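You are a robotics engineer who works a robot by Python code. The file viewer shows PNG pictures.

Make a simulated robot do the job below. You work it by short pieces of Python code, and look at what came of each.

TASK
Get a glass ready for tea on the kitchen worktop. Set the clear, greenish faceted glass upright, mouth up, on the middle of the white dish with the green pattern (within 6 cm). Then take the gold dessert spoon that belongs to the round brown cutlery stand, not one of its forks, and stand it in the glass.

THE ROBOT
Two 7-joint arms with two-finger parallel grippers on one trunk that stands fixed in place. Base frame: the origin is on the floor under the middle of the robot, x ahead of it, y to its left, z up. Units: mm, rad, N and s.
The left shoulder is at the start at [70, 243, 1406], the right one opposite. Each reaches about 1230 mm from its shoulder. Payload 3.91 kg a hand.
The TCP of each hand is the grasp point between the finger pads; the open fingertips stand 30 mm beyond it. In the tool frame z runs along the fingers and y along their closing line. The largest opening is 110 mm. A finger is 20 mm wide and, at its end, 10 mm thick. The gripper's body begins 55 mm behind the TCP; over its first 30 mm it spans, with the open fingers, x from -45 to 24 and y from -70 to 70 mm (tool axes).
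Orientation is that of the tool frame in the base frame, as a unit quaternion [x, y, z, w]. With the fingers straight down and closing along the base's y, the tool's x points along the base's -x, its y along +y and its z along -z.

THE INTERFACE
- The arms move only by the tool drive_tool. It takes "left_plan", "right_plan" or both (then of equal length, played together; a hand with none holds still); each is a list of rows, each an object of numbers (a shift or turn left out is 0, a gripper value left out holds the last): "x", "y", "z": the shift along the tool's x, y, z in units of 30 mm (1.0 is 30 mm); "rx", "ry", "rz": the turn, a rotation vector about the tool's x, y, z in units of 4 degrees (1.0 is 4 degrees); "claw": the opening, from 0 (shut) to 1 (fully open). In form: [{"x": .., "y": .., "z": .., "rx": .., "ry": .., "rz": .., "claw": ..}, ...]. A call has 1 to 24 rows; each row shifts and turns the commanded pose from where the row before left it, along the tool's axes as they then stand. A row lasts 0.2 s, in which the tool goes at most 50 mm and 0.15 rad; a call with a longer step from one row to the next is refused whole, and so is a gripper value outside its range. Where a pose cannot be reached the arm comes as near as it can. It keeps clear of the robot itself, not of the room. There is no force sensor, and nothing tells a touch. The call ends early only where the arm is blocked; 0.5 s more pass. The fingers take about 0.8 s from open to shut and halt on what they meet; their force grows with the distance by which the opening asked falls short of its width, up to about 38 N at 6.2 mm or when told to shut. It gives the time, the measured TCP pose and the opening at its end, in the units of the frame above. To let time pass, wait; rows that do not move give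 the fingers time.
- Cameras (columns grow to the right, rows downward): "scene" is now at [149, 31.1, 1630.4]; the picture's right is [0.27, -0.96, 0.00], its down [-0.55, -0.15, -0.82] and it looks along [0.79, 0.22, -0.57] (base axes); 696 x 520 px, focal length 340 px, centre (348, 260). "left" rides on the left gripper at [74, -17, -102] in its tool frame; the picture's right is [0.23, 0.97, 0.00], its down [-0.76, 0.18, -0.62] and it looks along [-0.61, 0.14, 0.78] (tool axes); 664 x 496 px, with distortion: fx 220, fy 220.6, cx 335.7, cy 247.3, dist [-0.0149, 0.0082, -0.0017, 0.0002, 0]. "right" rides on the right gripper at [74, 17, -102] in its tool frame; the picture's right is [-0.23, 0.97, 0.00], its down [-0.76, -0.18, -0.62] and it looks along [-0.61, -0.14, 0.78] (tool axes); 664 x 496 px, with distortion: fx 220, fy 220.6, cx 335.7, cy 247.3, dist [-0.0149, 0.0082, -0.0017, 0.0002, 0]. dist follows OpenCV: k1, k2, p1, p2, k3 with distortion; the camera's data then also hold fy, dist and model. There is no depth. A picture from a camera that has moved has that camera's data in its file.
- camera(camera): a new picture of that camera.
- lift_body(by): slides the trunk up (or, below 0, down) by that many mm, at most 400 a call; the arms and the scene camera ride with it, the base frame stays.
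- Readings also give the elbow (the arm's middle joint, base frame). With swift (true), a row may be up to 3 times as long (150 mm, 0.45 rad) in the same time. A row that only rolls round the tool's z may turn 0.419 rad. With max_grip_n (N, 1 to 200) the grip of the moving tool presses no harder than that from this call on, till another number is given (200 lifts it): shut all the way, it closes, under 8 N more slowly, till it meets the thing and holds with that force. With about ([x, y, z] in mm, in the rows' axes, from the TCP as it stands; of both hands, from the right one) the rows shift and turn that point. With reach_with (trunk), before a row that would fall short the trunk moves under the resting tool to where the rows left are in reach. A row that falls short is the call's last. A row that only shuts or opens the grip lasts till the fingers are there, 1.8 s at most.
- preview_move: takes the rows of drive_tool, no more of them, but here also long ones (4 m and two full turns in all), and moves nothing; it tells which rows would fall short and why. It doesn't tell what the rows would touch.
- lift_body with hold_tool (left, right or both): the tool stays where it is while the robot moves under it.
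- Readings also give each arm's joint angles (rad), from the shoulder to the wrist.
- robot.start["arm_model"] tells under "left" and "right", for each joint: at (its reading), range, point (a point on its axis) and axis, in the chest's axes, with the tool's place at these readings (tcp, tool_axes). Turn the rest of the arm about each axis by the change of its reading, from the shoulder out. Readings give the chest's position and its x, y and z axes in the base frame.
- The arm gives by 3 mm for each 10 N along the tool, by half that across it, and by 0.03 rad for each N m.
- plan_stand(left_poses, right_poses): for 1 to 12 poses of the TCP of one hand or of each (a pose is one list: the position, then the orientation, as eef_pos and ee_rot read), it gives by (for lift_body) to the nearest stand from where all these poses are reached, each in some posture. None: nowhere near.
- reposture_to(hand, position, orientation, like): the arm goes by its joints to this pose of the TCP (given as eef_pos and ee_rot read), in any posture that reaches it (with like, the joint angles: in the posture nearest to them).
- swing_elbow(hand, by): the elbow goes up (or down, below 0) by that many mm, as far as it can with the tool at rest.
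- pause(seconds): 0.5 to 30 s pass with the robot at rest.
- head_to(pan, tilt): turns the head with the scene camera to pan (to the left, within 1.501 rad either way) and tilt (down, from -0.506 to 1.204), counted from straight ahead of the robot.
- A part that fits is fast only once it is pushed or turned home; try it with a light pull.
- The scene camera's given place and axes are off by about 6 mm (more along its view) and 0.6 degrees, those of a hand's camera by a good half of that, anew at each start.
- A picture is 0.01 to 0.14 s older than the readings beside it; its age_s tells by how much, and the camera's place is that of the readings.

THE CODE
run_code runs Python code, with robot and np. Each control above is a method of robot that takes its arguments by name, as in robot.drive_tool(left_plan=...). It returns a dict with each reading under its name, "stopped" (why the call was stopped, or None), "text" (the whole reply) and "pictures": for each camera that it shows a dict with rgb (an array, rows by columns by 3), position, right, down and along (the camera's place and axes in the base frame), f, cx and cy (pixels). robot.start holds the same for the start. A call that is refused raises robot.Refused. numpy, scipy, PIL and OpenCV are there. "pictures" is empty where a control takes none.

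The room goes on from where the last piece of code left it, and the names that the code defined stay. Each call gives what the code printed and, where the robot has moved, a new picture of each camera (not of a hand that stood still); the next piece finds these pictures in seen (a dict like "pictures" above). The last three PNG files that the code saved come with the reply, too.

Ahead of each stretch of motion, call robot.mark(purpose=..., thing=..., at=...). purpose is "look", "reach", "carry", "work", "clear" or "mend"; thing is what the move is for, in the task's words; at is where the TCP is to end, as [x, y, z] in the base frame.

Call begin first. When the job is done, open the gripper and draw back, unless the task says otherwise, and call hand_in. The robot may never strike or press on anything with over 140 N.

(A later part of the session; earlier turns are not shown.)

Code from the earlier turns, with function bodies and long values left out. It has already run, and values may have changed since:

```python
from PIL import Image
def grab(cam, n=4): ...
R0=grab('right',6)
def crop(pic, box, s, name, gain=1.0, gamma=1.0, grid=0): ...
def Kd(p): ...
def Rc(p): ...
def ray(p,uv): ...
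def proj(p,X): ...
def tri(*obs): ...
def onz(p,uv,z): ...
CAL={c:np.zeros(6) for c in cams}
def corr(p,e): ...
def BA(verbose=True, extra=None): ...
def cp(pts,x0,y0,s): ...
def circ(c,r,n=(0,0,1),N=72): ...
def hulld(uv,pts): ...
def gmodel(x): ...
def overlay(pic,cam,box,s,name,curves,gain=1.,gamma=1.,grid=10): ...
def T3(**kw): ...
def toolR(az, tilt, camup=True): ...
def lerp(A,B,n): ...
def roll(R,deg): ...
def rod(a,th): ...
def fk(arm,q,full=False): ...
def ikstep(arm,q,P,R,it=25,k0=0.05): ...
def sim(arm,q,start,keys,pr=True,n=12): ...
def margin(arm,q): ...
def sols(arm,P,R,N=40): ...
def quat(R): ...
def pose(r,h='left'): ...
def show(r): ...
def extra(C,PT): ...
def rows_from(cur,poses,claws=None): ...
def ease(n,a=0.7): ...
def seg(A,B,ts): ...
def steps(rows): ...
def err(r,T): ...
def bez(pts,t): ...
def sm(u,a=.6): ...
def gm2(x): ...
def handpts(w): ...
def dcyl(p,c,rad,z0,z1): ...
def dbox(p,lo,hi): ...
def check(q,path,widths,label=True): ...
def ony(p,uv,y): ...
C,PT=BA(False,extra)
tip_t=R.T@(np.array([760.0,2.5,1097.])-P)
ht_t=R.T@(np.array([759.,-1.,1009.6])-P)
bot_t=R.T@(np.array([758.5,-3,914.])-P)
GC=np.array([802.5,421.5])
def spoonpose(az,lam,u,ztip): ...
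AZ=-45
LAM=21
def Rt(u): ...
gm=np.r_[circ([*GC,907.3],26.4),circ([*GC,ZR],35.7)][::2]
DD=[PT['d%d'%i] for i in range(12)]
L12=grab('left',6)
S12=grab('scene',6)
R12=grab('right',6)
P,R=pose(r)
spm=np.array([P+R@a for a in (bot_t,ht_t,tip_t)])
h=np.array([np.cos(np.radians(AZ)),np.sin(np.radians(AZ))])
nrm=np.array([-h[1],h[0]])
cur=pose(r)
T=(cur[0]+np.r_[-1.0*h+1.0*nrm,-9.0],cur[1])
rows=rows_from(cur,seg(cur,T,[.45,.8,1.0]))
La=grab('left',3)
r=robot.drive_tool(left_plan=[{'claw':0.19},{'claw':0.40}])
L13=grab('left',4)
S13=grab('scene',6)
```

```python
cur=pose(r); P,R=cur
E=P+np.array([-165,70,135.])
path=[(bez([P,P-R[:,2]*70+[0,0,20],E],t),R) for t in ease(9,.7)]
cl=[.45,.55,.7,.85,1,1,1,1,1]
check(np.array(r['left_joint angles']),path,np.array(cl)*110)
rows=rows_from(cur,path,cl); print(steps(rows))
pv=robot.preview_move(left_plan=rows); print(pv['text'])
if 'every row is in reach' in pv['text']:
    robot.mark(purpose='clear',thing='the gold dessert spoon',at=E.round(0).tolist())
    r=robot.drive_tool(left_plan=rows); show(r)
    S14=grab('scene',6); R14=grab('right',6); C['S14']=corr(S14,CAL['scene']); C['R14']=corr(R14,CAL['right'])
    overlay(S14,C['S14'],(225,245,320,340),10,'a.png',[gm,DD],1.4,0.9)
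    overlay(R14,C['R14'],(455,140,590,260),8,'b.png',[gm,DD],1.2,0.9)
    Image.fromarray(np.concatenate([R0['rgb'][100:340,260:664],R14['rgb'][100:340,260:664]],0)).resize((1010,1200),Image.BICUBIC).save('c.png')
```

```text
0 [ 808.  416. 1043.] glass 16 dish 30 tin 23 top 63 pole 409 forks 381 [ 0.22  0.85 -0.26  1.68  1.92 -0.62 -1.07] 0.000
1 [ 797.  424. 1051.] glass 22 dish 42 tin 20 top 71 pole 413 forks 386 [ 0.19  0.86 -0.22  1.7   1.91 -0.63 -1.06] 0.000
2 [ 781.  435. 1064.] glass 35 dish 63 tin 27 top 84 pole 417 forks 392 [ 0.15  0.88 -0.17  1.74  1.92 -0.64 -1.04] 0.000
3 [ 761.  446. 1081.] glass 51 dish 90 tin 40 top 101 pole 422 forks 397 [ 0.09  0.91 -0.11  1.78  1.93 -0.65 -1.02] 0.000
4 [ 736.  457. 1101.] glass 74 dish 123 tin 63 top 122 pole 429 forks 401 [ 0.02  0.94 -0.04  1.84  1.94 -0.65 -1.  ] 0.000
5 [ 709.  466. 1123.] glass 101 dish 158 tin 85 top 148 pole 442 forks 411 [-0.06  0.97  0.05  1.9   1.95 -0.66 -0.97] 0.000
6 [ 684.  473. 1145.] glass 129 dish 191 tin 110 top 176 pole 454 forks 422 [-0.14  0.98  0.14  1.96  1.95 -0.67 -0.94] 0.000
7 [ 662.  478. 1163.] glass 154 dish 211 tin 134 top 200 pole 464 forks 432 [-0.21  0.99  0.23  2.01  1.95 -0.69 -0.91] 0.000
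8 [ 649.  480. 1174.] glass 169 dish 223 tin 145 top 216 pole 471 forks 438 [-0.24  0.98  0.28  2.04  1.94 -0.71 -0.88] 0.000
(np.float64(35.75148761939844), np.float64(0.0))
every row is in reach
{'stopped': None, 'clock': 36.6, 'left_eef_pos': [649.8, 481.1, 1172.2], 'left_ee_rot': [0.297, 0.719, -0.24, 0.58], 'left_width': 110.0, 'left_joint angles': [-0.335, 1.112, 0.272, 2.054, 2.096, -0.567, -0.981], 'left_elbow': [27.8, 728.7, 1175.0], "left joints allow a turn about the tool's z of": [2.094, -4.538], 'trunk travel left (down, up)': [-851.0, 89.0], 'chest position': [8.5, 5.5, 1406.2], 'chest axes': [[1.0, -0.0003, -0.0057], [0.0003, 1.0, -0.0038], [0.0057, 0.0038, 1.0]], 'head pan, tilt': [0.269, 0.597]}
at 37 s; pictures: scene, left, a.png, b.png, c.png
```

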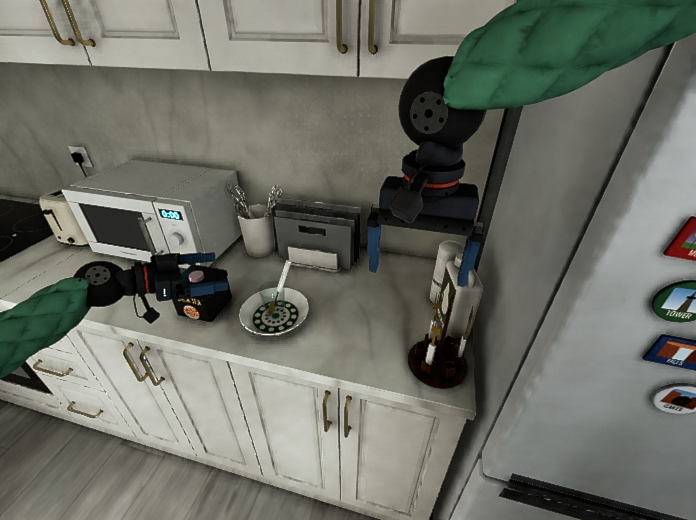

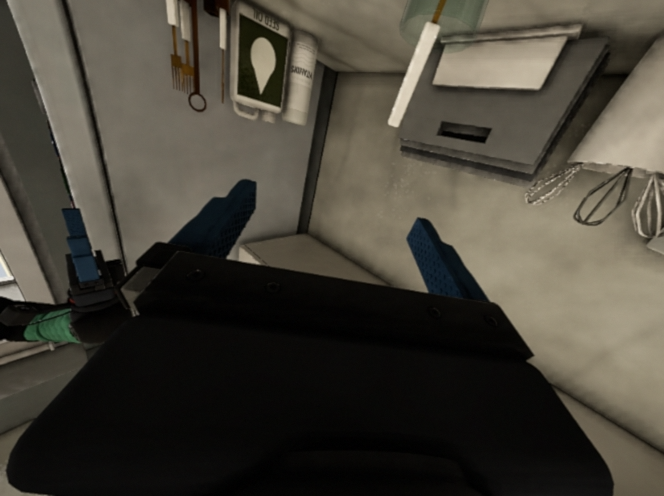

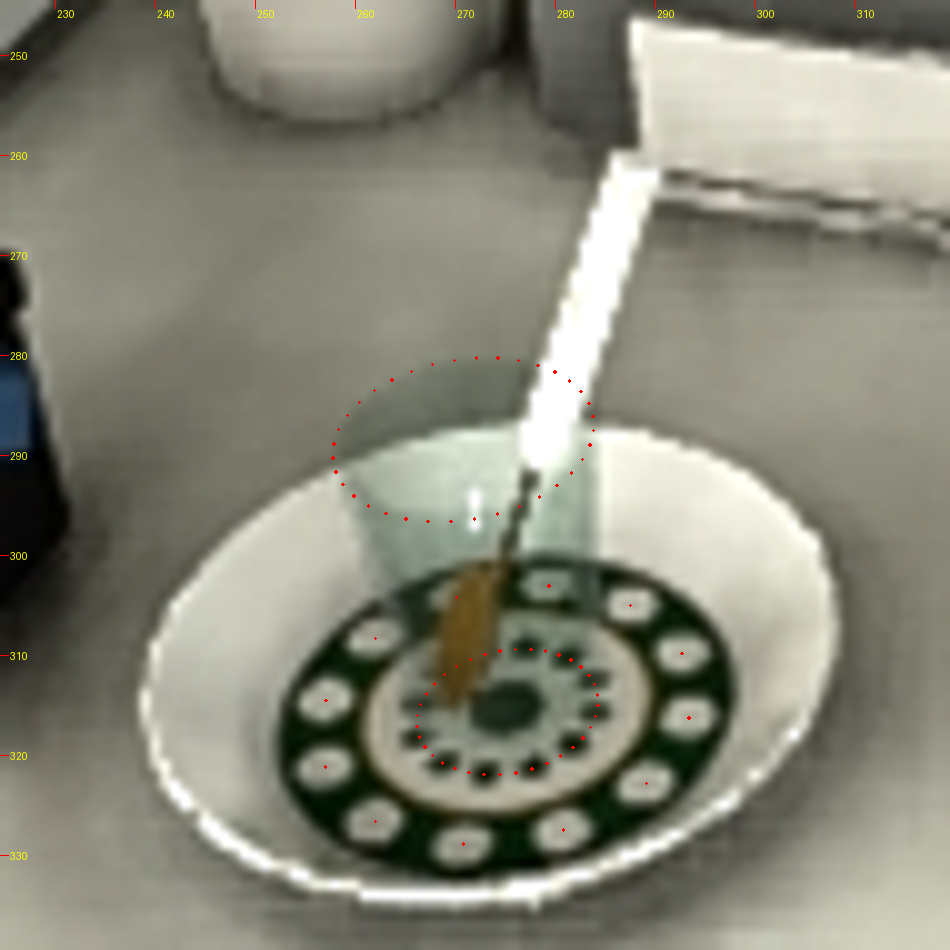

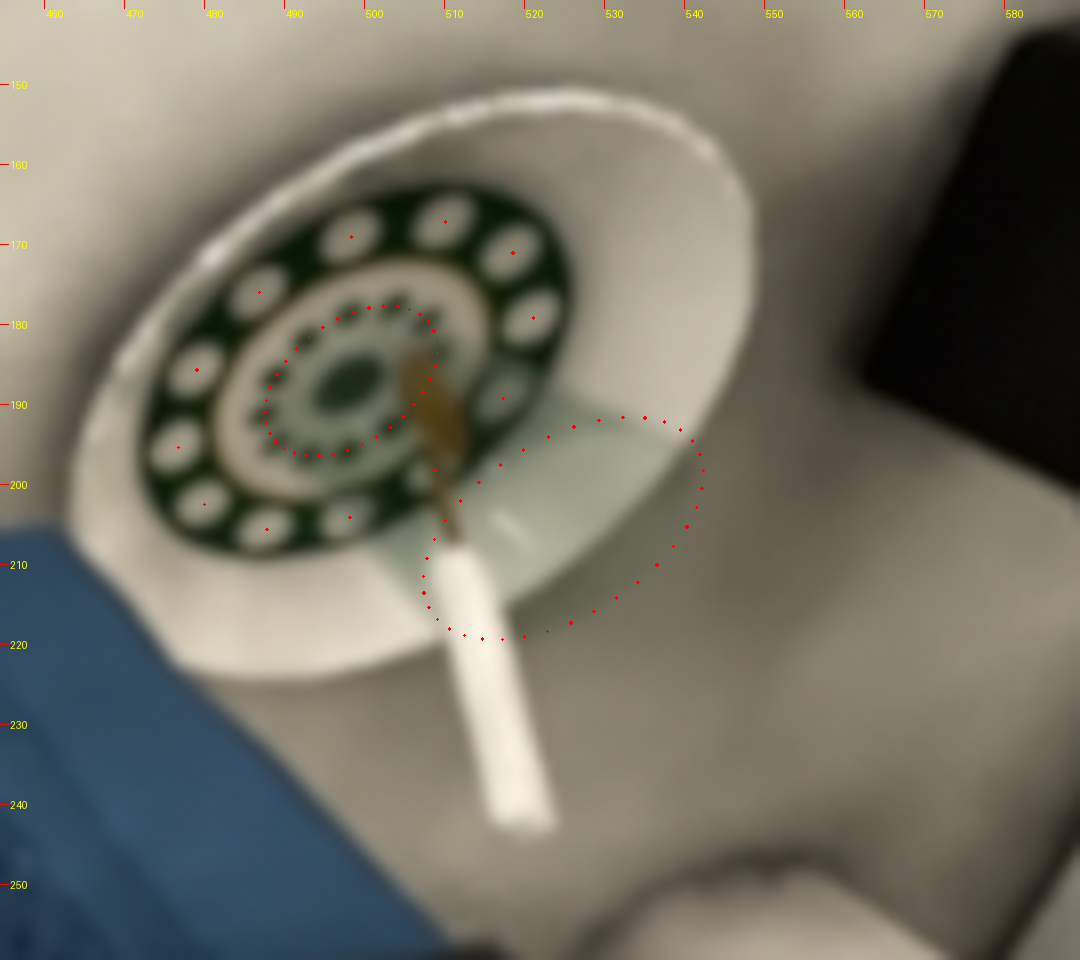

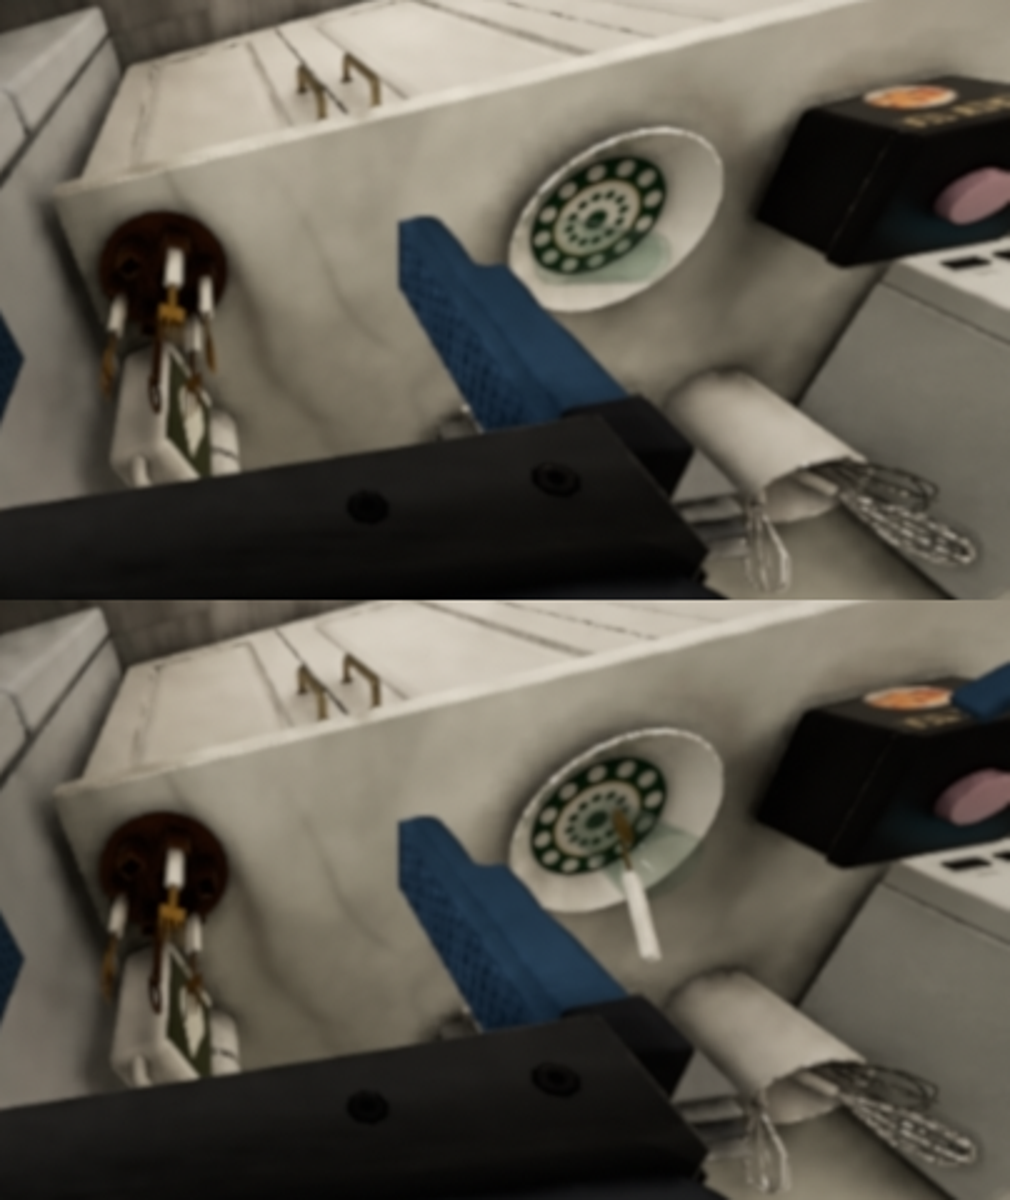

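Request:
hand_in()

```text
Handed in.
```

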